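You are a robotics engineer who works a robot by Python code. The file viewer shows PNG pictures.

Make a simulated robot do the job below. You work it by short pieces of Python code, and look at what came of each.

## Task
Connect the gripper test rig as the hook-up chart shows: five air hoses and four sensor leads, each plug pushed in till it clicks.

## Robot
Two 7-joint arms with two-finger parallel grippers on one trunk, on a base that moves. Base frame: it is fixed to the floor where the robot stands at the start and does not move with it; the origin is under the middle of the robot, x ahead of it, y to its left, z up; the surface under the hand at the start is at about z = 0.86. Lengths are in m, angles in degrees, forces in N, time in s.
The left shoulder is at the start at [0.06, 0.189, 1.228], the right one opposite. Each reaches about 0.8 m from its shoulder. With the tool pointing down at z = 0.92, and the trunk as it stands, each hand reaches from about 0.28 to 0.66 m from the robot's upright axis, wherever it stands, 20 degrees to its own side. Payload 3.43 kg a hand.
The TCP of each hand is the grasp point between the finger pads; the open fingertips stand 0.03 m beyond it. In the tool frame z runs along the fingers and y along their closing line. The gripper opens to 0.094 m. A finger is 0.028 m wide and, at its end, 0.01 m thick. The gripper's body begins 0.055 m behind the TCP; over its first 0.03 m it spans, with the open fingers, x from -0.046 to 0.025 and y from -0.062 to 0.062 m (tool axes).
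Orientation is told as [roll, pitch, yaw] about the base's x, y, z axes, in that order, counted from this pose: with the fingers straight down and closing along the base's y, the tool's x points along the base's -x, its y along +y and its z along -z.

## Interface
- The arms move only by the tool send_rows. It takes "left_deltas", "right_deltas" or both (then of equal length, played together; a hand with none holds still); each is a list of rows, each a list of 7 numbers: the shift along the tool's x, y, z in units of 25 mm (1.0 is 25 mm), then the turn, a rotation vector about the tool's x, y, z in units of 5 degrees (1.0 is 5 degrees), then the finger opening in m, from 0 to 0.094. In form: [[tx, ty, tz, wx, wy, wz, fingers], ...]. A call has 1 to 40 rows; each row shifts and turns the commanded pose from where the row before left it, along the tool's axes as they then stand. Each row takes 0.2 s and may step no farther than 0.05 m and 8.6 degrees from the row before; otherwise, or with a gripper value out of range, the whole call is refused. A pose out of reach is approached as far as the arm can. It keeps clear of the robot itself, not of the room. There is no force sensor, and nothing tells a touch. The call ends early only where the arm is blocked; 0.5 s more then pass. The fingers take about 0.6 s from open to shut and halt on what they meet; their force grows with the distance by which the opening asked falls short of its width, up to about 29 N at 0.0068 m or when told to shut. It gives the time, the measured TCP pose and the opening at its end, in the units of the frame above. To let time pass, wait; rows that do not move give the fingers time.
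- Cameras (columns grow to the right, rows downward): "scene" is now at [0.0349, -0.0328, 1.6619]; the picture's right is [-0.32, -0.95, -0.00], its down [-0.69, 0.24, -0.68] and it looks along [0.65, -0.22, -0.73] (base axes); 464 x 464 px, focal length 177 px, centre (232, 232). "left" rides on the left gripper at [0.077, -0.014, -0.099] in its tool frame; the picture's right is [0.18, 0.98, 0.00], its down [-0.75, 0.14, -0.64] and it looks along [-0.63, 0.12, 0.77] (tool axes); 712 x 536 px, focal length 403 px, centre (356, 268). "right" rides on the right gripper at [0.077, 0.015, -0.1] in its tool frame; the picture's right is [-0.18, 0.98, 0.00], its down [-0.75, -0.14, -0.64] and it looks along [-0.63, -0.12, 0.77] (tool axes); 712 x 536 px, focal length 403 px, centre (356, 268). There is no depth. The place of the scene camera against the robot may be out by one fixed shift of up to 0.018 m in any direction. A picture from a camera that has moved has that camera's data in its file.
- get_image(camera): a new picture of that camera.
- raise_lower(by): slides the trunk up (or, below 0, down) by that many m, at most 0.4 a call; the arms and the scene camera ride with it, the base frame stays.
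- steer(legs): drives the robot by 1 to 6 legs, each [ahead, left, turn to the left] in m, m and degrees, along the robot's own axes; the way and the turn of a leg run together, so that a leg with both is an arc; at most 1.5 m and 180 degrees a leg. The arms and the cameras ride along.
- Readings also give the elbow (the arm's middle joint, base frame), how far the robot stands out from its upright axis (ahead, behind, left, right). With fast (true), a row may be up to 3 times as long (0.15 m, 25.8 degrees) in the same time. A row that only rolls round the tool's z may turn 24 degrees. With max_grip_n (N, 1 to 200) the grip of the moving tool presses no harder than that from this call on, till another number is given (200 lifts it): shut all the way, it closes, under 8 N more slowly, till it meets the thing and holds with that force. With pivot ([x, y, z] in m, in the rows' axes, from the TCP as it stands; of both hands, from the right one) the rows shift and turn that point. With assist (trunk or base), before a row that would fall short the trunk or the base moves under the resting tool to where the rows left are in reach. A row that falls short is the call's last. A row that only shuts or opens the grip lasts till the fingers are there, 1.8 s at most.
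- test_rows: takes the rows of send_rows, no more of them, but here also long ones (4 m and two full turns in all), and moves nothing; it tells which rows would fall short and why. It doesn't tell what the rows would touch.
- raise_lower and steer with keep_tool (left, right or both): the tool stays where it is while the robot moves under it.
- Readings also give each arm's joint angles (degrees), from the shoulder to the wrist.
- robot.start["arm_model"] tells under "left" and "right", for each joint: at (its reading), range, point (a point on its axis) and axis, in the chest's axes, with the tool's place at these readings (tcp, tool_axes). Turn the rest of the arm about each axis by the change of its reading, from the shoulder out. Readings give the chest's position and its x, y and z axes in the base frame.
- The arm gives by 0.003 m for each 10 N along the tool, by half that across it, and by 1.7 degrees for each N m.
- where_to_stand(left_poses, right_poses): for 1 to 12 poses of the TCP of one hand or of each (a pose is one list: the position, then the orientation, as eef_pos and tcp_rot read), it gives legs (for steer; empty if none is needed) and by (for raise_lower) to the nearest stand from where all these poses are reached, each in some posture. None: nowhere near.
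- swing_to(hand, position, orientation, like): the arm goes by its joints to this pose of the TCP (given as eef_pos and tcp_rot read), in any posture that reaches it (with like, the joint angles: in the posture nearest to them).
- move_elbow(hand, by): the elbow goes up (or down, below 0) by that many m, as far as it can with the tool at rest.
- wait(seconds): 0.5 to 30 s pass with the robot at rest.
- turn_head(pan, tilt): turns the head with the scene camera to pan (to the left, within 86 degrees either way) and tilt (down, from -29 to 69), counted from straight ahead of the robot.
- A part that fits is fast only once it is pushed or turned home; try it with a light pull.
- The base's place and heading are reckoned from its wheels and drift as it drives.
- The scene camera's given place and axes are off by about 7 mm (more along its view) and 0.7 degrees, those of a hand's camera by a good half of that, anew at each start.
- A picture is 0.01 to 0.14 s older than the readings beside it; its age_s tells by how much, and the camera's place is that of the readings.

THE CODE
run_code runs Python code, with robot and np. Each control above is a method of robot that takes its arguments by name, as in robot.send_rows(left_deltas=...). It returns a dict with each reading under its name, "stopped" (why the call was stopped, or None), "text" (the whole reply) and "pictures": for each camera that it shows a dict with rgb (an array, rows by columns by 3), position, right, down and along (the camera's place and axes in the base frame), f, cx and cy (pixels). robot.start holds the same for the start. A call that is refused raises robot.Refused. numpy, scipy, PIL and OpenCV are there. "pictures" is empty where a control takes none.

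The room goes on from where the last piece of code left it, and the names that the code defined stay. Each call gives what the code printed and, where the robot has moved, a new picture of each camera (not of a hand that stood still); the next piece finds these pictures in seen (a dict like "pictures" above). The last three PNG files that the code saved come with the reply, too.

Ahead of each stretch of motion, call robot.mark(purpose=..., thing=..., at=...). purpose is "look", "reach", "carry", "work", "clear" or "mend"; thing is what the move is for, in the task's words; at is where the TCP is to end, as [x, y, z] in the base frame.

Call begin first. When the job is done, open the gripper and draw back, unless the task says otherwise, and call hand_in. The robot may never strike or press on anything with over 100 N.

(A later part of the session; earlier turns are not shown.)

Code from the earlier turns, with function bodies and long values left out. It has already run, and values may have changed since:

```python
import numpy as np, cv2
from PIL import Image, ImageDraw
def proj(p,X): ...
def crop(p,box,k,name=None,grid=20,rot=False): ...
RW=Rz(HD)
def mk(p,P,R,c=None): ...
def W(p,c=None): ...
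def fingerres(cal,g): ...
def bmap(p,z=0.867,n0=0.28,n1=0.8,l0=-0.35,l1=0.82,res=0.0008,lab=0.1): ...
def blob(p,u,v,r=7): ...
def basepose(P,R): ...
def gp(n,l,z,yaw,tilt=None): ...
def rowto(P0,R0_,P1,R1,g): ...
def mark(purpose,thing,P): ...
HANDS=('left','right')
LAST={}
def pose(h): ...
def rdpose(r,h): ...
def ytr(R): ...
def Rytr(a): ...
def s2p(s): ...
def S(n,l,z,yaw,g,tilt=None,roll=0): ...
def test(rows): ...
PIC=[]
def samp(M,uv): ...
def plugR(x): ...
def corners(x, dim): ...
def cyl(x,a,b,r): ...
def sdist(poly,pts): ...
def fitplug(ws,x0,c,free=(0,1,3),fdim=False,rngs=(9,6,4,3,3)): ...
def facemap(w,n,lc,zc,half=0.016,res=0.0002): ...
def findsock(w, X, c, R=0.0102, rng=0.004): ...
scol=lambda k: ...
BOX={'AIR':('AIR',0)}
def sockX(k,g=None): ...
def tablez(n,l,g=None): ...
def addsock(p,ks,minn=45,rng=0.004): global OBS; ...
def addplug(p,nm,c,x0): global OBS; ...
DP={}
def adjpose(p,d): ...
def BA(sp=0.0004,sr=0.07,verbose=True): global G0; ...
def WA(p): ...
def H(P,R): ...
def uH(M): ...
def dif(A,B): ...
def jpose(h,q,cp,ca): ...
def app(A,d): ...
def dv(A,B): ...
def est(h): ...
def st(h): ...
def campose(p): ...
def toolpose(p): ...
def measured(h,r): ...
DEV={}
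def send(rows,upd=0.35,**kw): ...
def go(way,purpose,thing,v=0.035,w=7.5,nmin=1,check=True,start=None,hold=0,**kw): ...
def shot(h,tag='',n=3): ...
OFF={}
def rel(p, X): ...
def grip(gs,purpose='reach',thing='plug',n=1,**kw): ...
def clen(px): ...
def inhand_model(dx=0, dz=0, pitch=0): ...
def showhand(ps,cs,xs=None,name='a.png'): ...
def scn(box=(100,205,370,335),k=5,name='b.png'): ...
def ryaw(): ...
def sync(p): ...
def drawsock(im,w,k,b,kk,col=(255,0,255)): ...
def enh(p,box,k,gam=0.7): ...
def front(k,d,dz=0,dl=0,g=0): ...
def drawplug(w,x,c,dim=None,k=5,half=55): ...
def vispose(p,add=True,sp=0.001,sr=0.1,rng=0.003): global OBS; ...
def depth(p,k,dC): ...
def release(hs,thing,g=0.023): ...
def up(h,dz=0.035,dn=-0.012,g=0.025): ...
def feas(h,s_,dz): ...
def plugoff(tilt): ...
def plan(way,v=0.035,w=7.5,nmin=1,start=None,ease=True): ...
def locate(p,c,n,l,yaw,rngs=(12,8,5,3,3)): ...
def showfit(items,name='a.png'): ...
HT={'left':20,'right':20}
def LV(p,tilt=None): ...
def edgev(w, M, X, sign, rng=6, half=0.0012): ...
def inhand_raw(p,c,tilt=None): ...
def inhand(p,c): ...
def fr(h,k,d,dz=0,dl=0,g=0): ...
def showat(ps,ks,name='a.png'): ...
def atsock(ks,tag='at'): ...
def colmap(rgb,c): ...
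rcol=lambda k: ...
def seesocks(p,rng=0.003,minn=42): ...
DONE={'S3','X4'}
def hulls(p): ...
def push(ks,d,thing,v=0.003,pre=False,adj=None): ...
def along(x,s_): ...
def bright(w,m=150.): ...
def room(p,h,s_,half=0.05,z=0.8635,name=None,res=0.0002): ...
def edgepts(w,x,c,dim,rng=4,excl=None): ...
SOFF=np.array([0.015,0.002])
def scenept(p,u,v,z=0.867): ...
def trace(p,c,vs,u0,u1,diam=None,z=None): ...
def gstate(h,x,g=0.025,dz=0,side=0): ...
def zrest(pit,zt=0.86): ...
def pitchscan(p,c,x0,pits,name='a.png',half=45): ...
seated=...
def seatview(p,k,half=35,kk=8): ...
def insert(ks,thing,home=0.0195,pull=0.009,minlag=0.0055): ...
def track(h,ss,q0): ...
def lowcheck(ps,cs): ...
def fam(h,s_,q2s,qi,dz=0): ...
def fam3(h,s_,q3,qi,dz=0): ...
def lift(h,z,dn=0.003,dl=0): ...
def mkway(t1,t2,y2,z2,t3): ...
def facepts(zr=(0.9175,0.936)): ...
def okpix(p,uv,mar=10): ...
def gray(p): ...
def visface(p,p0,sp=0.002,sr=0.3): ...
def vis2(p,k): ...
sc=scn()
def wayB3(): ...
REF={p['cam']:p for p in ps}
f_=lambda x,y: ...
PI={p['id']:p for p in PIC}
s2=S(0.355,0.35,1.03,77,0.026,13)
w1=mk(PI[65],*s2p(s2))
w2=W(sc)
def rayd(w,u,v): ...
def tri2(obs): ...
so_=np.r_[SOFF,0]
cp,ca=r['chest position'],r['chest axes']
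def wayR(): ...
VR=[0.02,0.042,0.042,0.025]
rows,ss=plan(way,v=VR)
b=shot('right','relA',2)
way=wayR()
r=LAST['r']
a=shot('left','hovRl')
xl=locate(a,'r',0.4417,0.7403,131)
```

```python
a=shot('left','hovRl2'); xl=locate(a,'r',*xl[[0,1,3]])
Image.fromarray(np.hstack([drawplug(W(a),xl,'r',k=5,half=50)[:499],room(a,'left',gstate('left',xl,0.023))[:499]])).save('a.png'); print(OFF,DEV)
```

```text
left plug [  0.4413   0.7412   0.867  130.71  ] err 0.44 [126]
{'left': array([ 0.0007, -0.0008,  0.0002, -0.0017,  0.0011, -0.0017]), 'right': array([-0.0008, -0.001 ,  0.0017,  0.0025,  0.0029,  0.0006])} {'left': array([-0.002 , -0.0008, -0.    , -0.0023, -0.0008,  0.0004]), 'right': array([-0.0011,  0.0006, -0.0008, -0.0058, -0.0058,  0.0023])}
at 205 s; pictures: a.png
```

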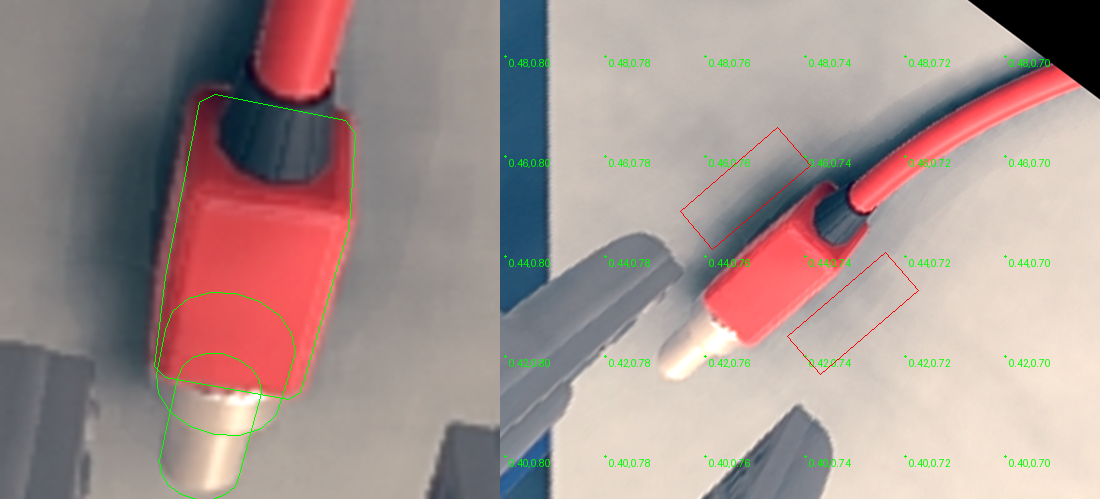

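```python
x2,_,e,ne=fitplug([W(a)],xl,'r',free=(0,1,3,5),rngs=(5,3,3)); print(x2,e,ne)
x3=xl.copy(); x3[:2]=x2[:2]; x3[3]=x2[3]
if np.linalg.norm(x3[:2]-xl[:2])>0.002 or abs(x3[3]-xl[3])>4: x3=xl
go({'left':[gstate('left',x3,0.0248,dz=0.012),gstate('left',x3,0.0248)]},'reach','red air hose plug (AIR end)',v=[0.014,0.01])
a=shot('left','lowRl'); ok=lowcheck([a],'r'); print(ok)
if ok:
    grip({'left':0},thing='red air hose plug (AIR end)')
    a=shot('left','gRl'); inhand(a,'r')
showat([a],['AIR'])
```

```text
[  0.4416   0.7414   0.867  129.8982   0.      -5.7645] 0.325096160646126 [128]
left 4 rows t=206.6 at [0.4414 0.7417 0.8668] [130.   19.9   0.1] dev [-0.6  1.3 -0.4] [-0.2  0.   0.3] open 0.0248
left ft -1.40 expected -0.29
True
grip {'left': (0.0132, array([-0.4,  0.8, -0.6]))} 207.6
left in hand: ft -0.91 bt -0.12 offset f,up [-0.33 -0.9 ]
at 208 s; pictures: scene, left, a.png
```

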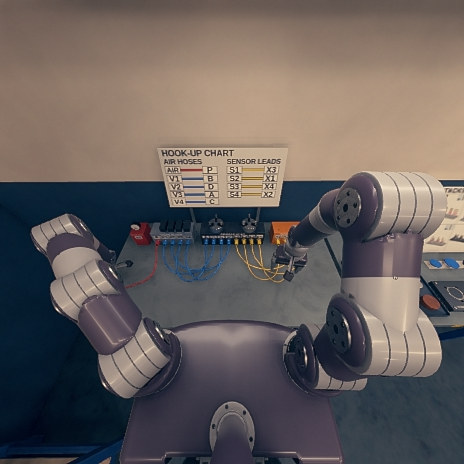

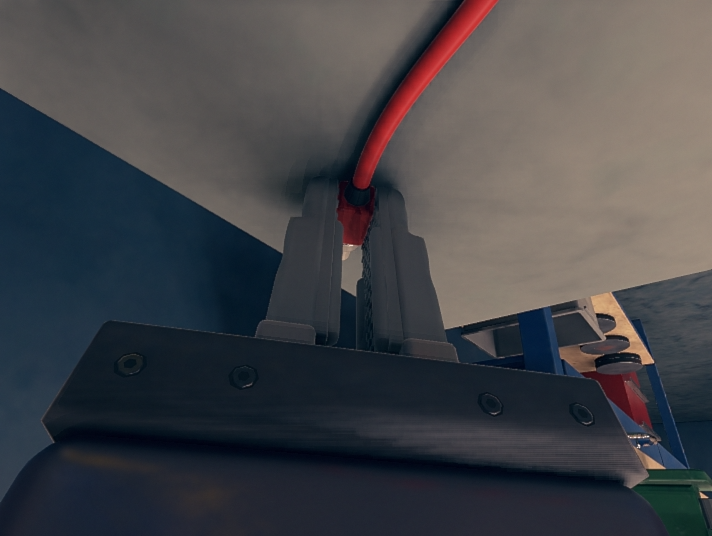

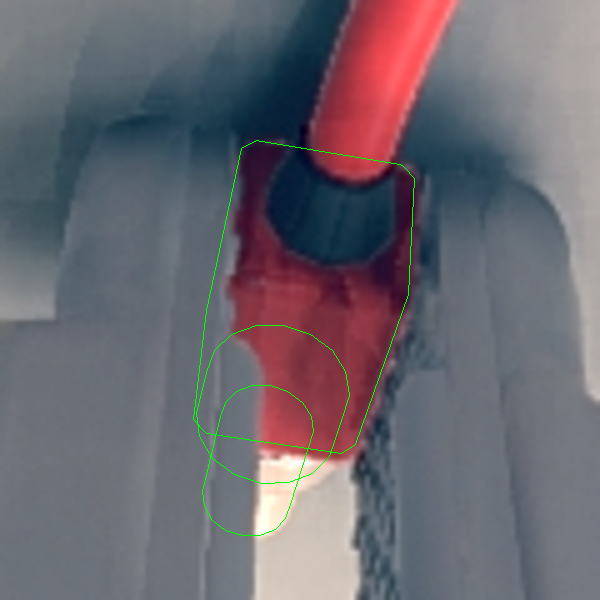

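```python
KS={'left':'AIR'}
r=LAST['r']; cp,ca=r['chest position'],r['chest axes']; CH=RW.T@np.array(cp)
f3=fr('left','AIR',0.026,0.022,0.003); f3[4]=17; f3[3]=4
way={'left':[lift('left',0.90,0.004,0),S(0.51,0.745,0.955,90,0,15),S(0.605,0.715,0.955,32,0,11),f3,fr('left','AIR',0.007)]}
V_=[0.018,0.035,0.042,0.03,0.014]
rows,ss=plan(way,v=V_); print(len(rows['left']),test(rows))
T_=track('left',ss['left'],r['left_joint angles']); print(T_[::2])
w2={h:way[h]+[fr(h,KS[h],-0.0195)] for h in way}; rows2,_=plan(w2,v=V_+[0.01]); print(test(rows2))
```

```text
26 every row is in reach
[[ 43.  59.  13.  87. -48.  28. 131.   0.]
 [ 43.  56.  12.  90. -45.  29. 128.   0.]
 [ 42.  53.  10.  92. -42.  30. 123.   0.]
 [ 42.  51.   8.  94. -40.  27. 109.   0.]
 [ 42.  50.   5.  95. -34.  24.  87.   0.]
 [ 42.  52.   3.  94. -27.  23.  67.   0.]
 [ 41.  53.   1.  93. -19.  22.  48.   0.]
 [ 40.  55.  -0.  91. -10.  23.  28.   0.]
 [ 39.  57.  -1.  88.  -4.  25.  11.   0.]
 [ 38.  59.  -2.  84.   1.  28.  -5.   0.]
 [ 37.  61.  -3.  81.   7.  29. -22.   0.]
 [ 36.  65.  -3.  78.  16.  28. -42.   0.]
 [ 36.  68.  -2.  74.  22.  27. -53.   0.]
 [ 35.  71.  -2.  71.  26.  26. -57.   0.]]
every row is in reach
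at 208 s; pictures: scene
```

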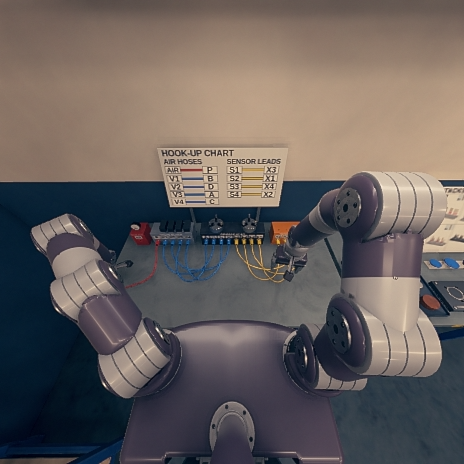

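```python
way['left'][1][4]=18; way['left'][2][4]=17; way['left'][3][4]=19
rows,ss=plan(way,v=V_); T_=track('left',ss['left'],r['left_joint angles']); print(T_[:,5].min(),T_[:,2].min()); assert T_[:,5].min()>9
go(way,'carry','red air hose plug to AIR',v=V_)
r=LAST['r']; print(r['left_joint angles'],r['chest position'])
ps=atsock(KS); REF['left']=ps[0]
p0=[p for p in PIC if p.get('tag','')=='atP'][-1]; print(p0['id'] in DP)
dC=visface(ps[0],p0)
im1=np.array(Image.open('a.png')); showat(ps,['AIR']); Image.fromarray(np.hstack([im1,np.array(Image.open('a.png'))])).save('a.png')
```

```text
15.0 -4.0
left 26 rows t=213.3 at [0.6788 0.6887 0.9055] [ 0.6 19.9 -0. ] dev [0.2 0.3 0.2] [-0.1  0.3  0. ] open 0.0132
[35.8, 70.2, -2.0, 71.8, 26.6, 25.9, -57.7] [0.2332, 0.0419, 1.2315]
left in hand: ft -1.07 bt -1.00 offset f,up [-0.28 -0.8 ]
no sockets seen
True
too few face points 44
at 213 s; pictures: scene, left, a.png
```

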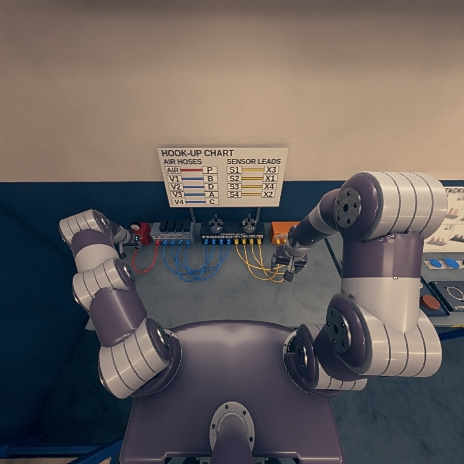

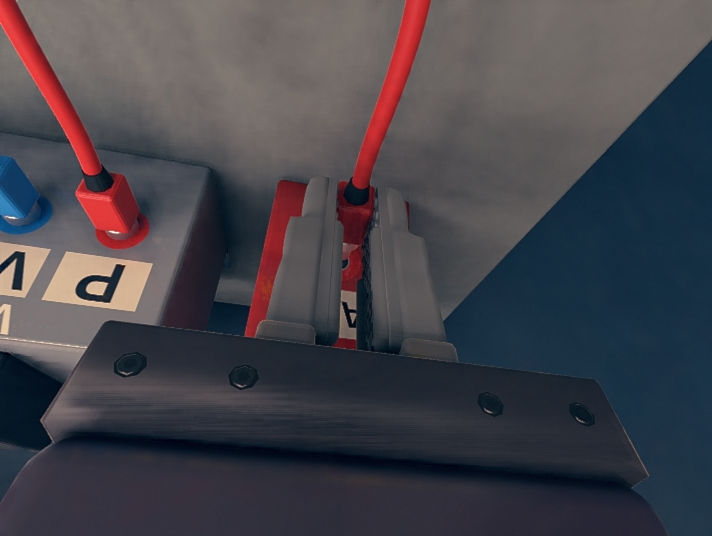

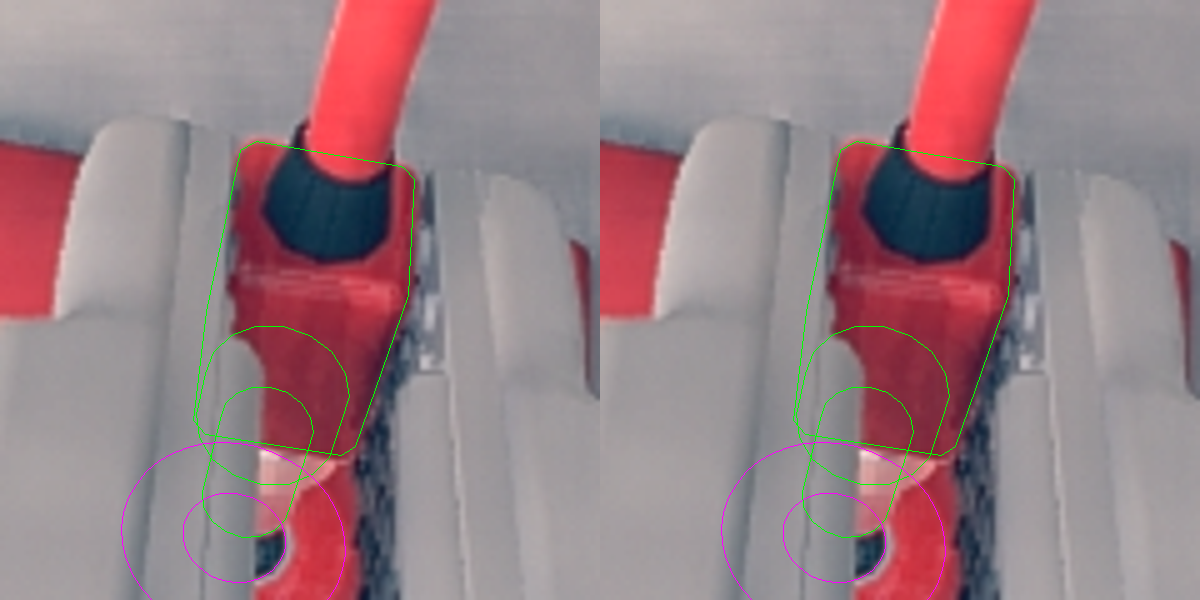

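```python
for tg_ in ('atV3','relV3','atV2'):
    c_=[p for p in PIC if p.get('tag','')==tg_]
    if c_: print(tg_,end=' '); visface(ps[0],c_[-1])
p0=[p for p in PIC if p.get('tag','')=='atV3'][-1]; visface(ps[0],p0)
seated(ps[0],['P'])
w=WA(ps[0]); X=sockX('AIR'); cu=proj(w,X); half=25; bb=(int(cu[0])-half+8,int(cu[1])-half)
im=Image.fromarray(np.asarray(ps[0]['rgb']).astype('uint8')).crop((bb[0],bb[1],bb[0]+2*half,bb[1]+2*half)).resize((600,600),Image.BICUBIC); drawsock(im,w,'AIR',np.array(bb),12)
X=sockX('P'); cu=proj(w,X); bb=(int(cu[0])-half-8,int(cu[1])-half-8)
im2=Image.fromarray(np.asarray(ps[0]['rgb']).astype('uint8')).crop((bb[0],bb[1],bb[0]+75,bb[1]+75)).resize((600,600),Image.BICUBIC); drawsock(im2,w,'P',np.array(bb),8)
Image.fromarray(np.hstack([np.array(im),np.array(im2)])).save('a.png')
```

```text
atV3 left face 3527 dC mm [-0.24 -1.01 -0.52] drot [-0.21 -0.49  0.19] res 0.19
relV3 left face 4187 dC mm [-0.47 -0.89 -0.33] drot [-0.25 -0.23  0.17] res 0.20
atV2 left face 2948 dC mm [-1.33 -0.4  -0.05] drot [-0.01 -0.01  0.68] res 0.15
left face 3527 dC mm [-0.24 -1.01 -0.52] drot [-0.21 -0.49  0.19] res 0.19
P centre to face 18.6 mm 2.2 0.65 [142]
at 213 s; pictures: a.png
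```

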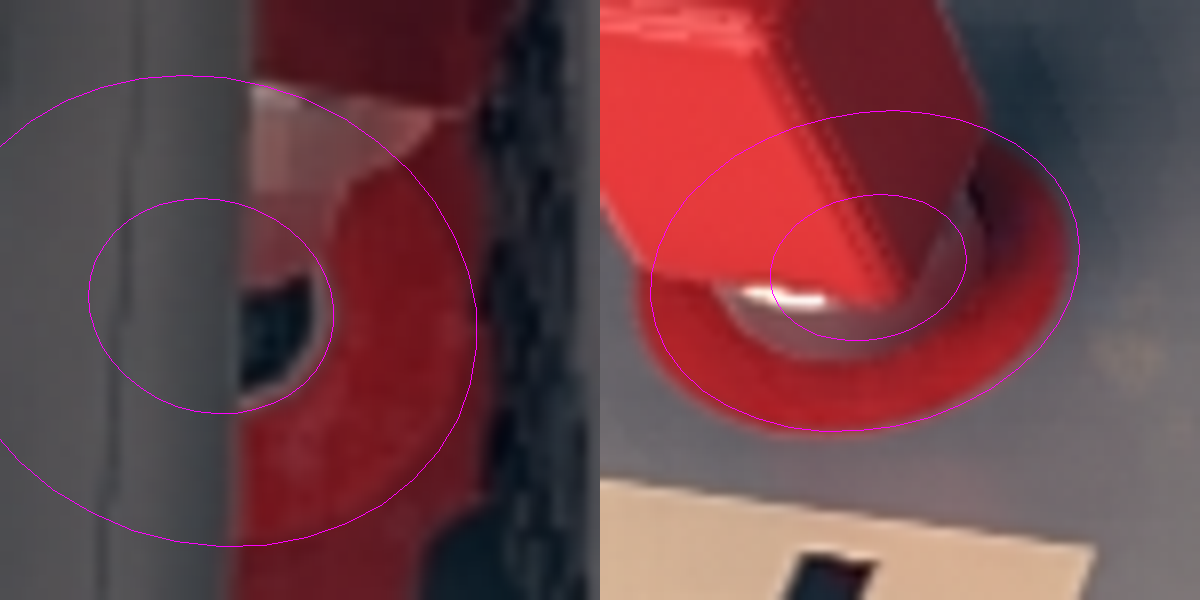

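```python
sync(ps[0]); REF['left']=ps[0]
ok=insert(KS,'red air hose plug into AIR',home=0.0185,pull=0.0093,minlag=0.005); print(ok)
```

```text
left 6 rows t=214.6 at [0.6927 0.6888 0.9054] [ 0.5 20.  -0. ] dev [-2.3  0.3  0. ] [ 0.2  0.6 -0.5] open 0.0132
no sockets seen
left face 3747 dC mm [-0.11 -0.81 -0.47] drot [-0.13 -0.17  0.08] res 0.04
   AIR depth 4.2 off l,z [-0.6 -0.5] lag [-2.8 -0.4 -0.5] ft,bt -1.03 -1.00
left 5 rows t=215.8 at [0.7042 0.6886 0.9051] [ 0.5 20.  -0. ] dev [-4.7  0.2  0.2] [ 0.3  0.9 -0.4] open 0.0132
no sockets seen
left face 3401 dC mm [-0.77 -0.57 -0.31] drot [-0.22 -0.25  0.06] res 0.04
   AIR depth 12.6 off l,z [-0.7 -0.6] lag [-5.9 -0.3 -0.3] ft,bt -1.07 -0.98
left 2 rows t=216.4 at [0.695  0.6885 0.9051] [ 0.5 20.   0. ] dev [ 3.6  0.3 -0.6] [ 0.3  0.2 -0.5] open 0.0132
no sockets seen
left face 3426 dC mm [-0.27 -0.54  0.09] drot [-0.08 -0.22  0.09] res 0.04
   AIR depth 12.5 off l,z [-0.6 -0.9] lag [ 3.2 -0.2 -0.5] ft,bt -1.05 -1.00
HOLDS
True
at 216 s; pictures: scene, left, a.png
```

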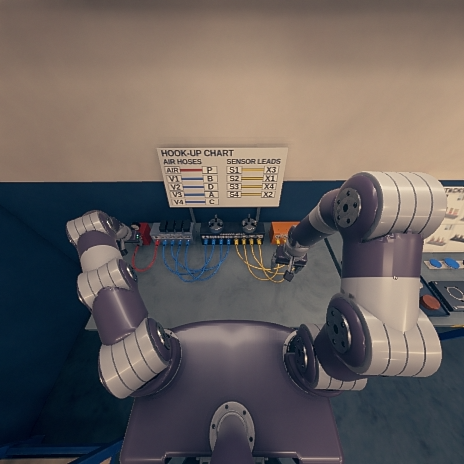

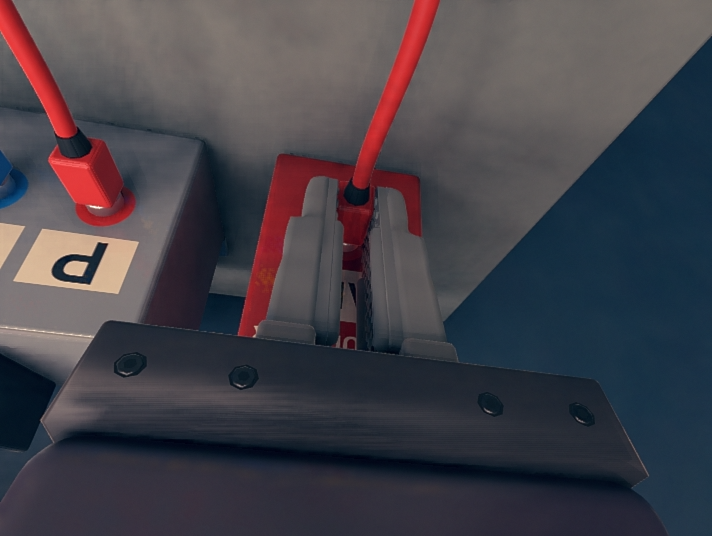

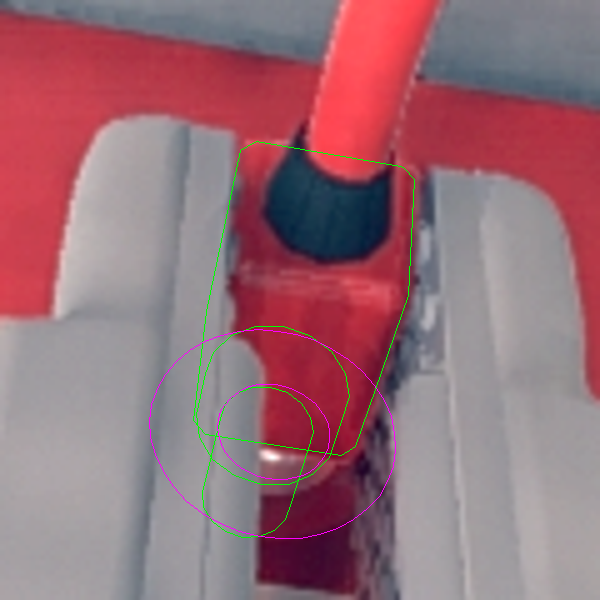

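```python
release(['left'],'red air hose plug in AIR')
a=shot('left','relAIR',3); visface(a,REF['left']); Image.fromarray(np.hstack([seatview(a,'AIR'),seatview(a,'P')])).save('a.png')
r=LAST['r']; cp,ca=r['chest position'],r['chest axes']; CH=RW.T@np.array(cp)
u_=up('left'); u_[4]=18
way={'left':[u_,S(0.60,0.63,1.0,0,0.05,12),S(0.52,0.54,1.035,0,0.08,7)]}
rows,ss=plan(way,v=[0.02,0.04,0.04]); T_=track('left',ss['left'],r['left_joint angles']); print(T_[:,5].min(),T_[:,2].min())
go(way,'clear','left hand away from the rig',v=[0.02,0.04,0.04])
r=LAST['r']; print(r['left_joint angles'])
sc=scn()
```

```text
open [0.0231]
left face 3572 dC mm [-0.29  0.36 -0.32] drot [ 0.05 -0.27  0.08] res 0.05
22.0 -4.0
left 9 rows t=219.6 at [0.5197 0.5407 1.0357] [-0.2  6.9  0.1] dev [-0.8  1.9  2.1] [ 0.3  0.3 -0.5] open 0.0799
[26.3, 26.1, 5.6, 119.7, 7.2, 22.6, -33.1]
at 220 s; pictures: scene, left, a.png, b.png
```

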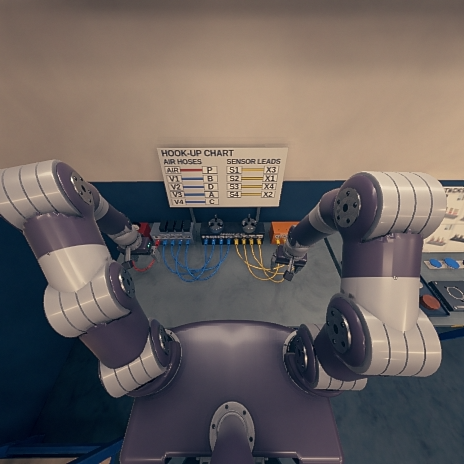

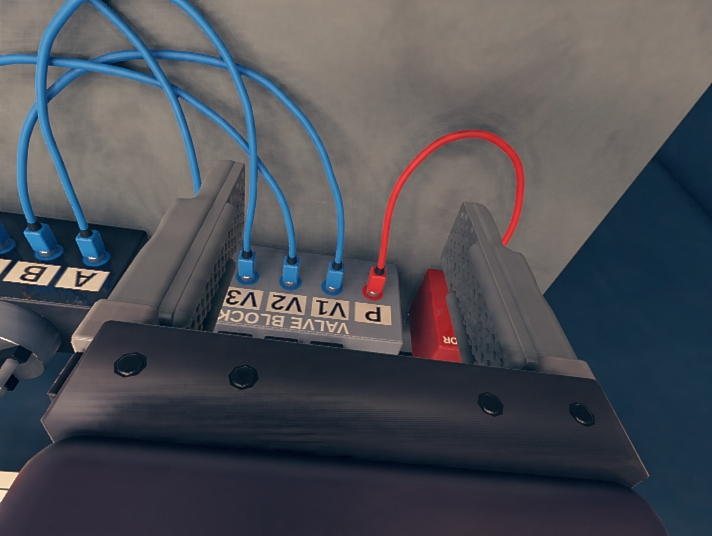

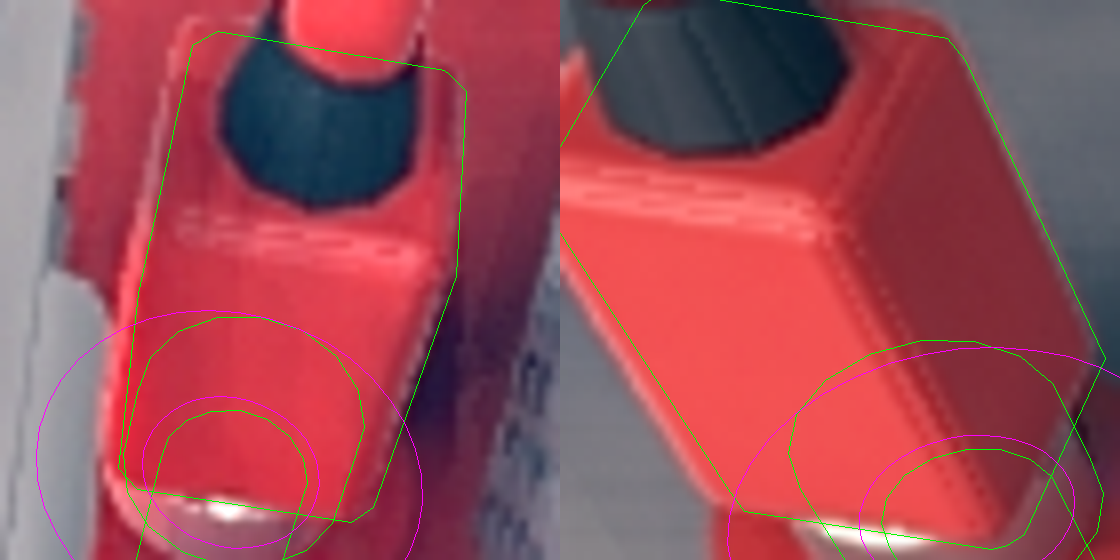

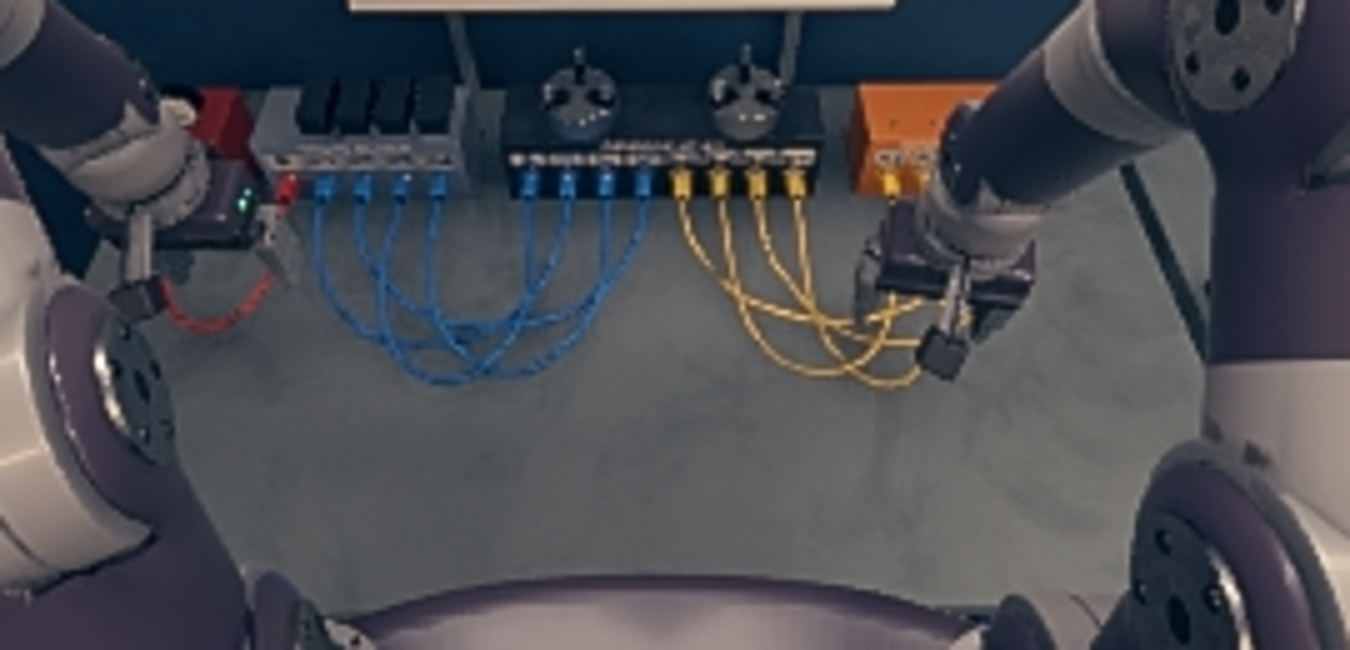

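```python
crop(sc,(152,143,294,212),8,'b.png',grid=0)
a=shot('left','final',4); b=shot('right','final',4); out=[]
for p in (a,b):
    w=W(p); im=Image.fromarray(np.asarray(p['rgb']).astype('uint8')).resize((1424,1072),Image.BICUBIC); d=ImageDraw.Draw(im)
    for k in BOX:
        X=sockX(k)
        if (X-w['position'])@w['along']<0.05: continue
        q=[tuple(2*proj(w,X-[s_,0,0])+0.5) for s_ in (0,0.028,0.06)]
        d.line(q,fill=(0,255,0),width=1); d.ellipse([q[1][0]-3,q[1][1]-3,q[1][0]+3,q[1][1]+3],outline=(0,255,0)); d.text((q[0][0]+4,q[0][1]+4),k,fill=(0,255,0))
    out.append(np.array(im)[:760])
Image.fromarray(np.vstack(out)).save('a.png'); print(sorted(DONE),len(DONE))
```

```text
['A', 'AIR', 'B', 'C', 'D', 'P', 'S1', 'S2', 'S3', 'S4', 'V1', 'V2', 'V3', 'V4', 'X1', 'X2', 'X3', 'X4'] 18
at 220 s; pictures: b.png, a.png
```

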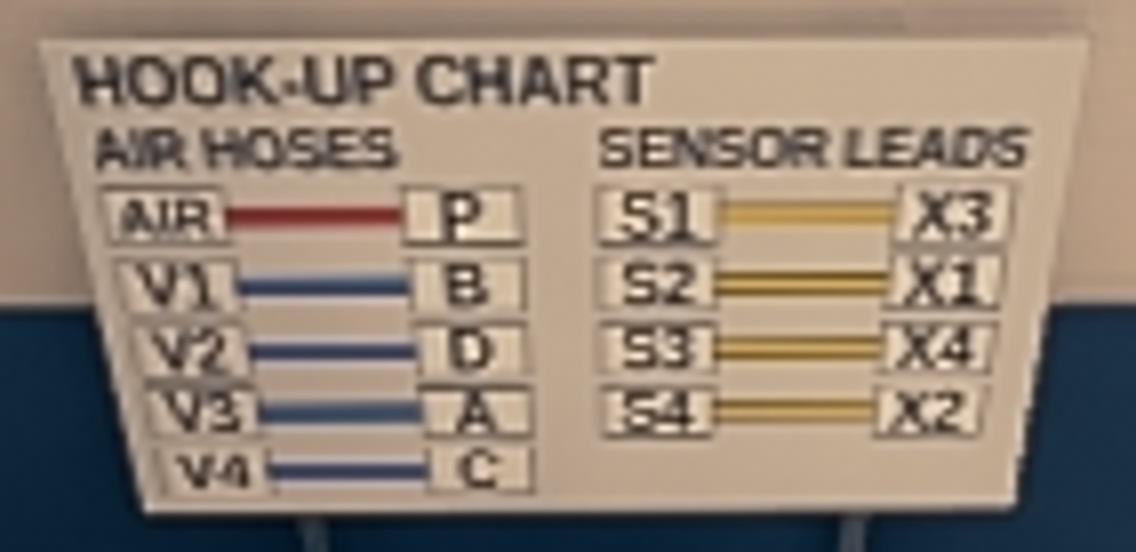

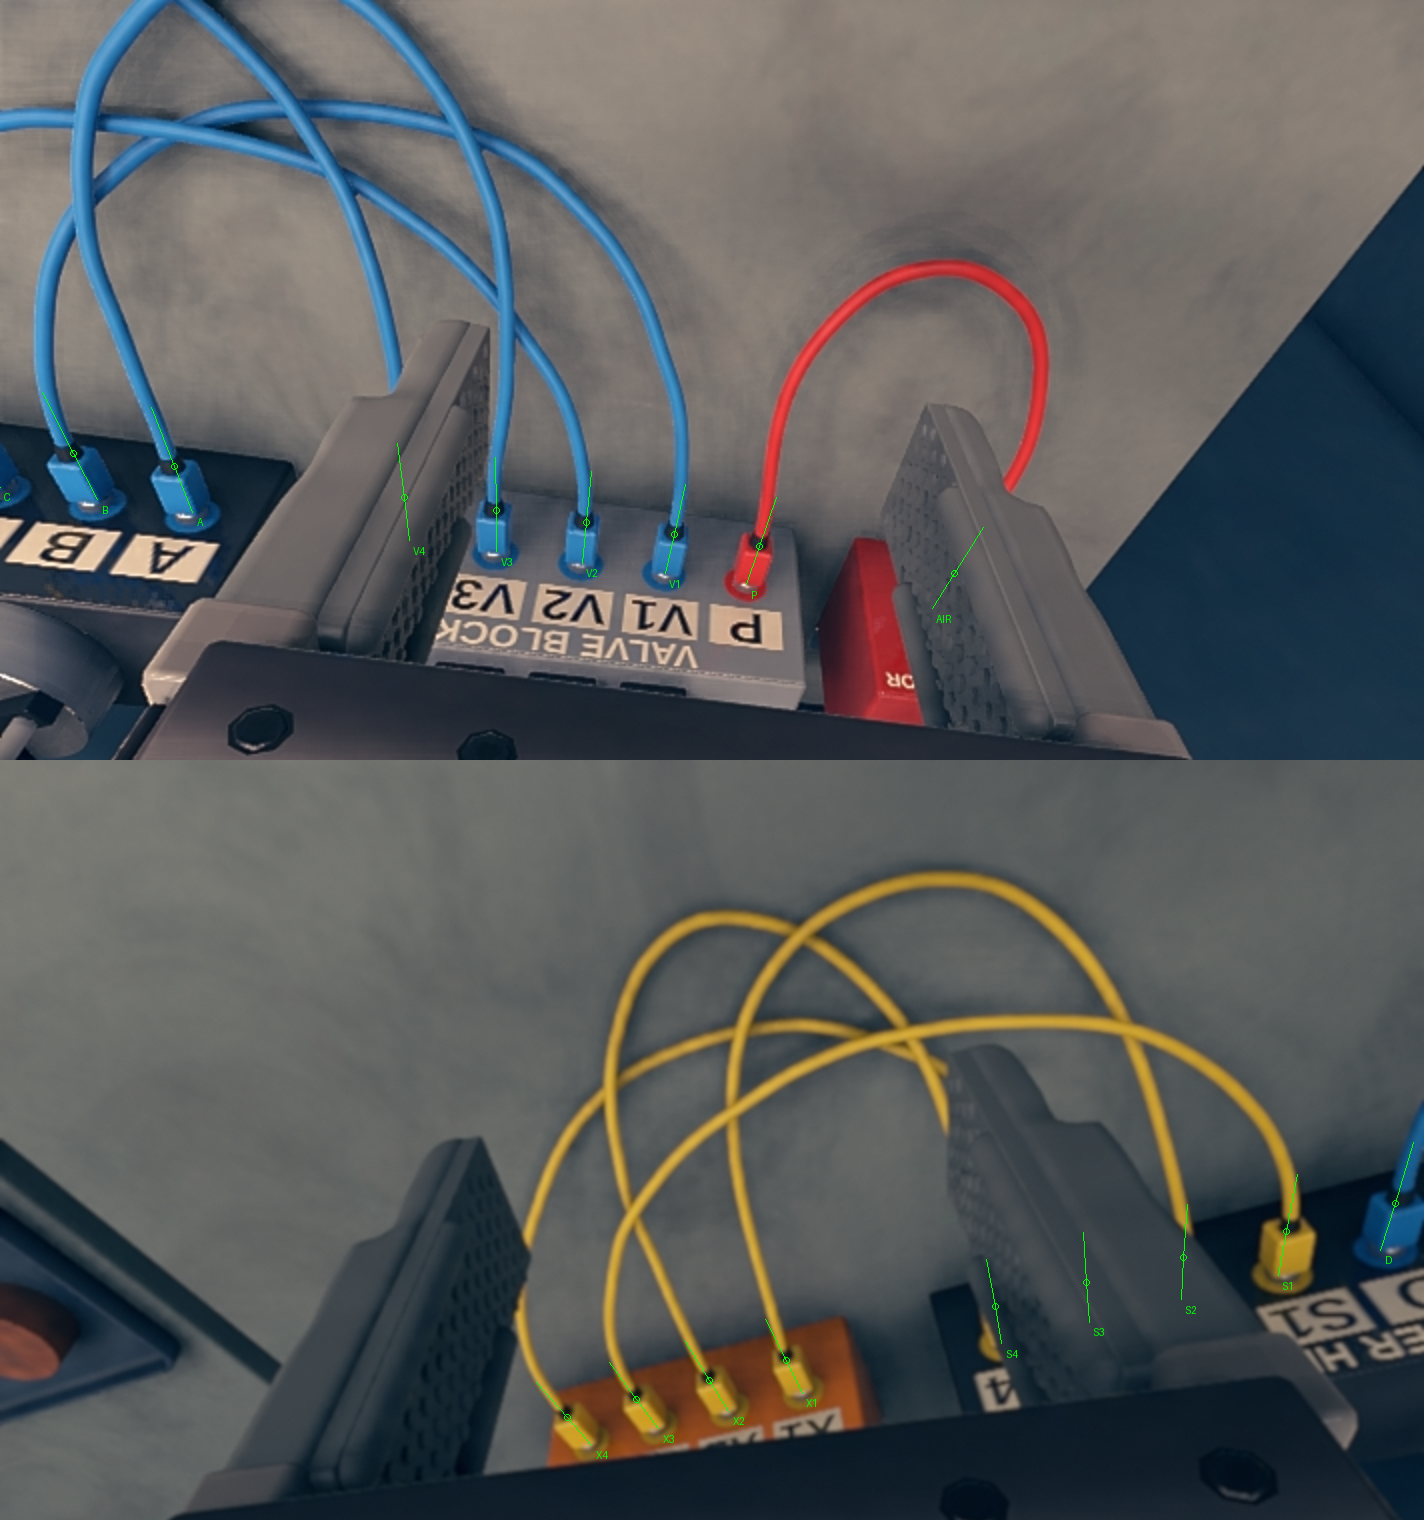

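Request:
hand_in()

```text
Handed in.
```

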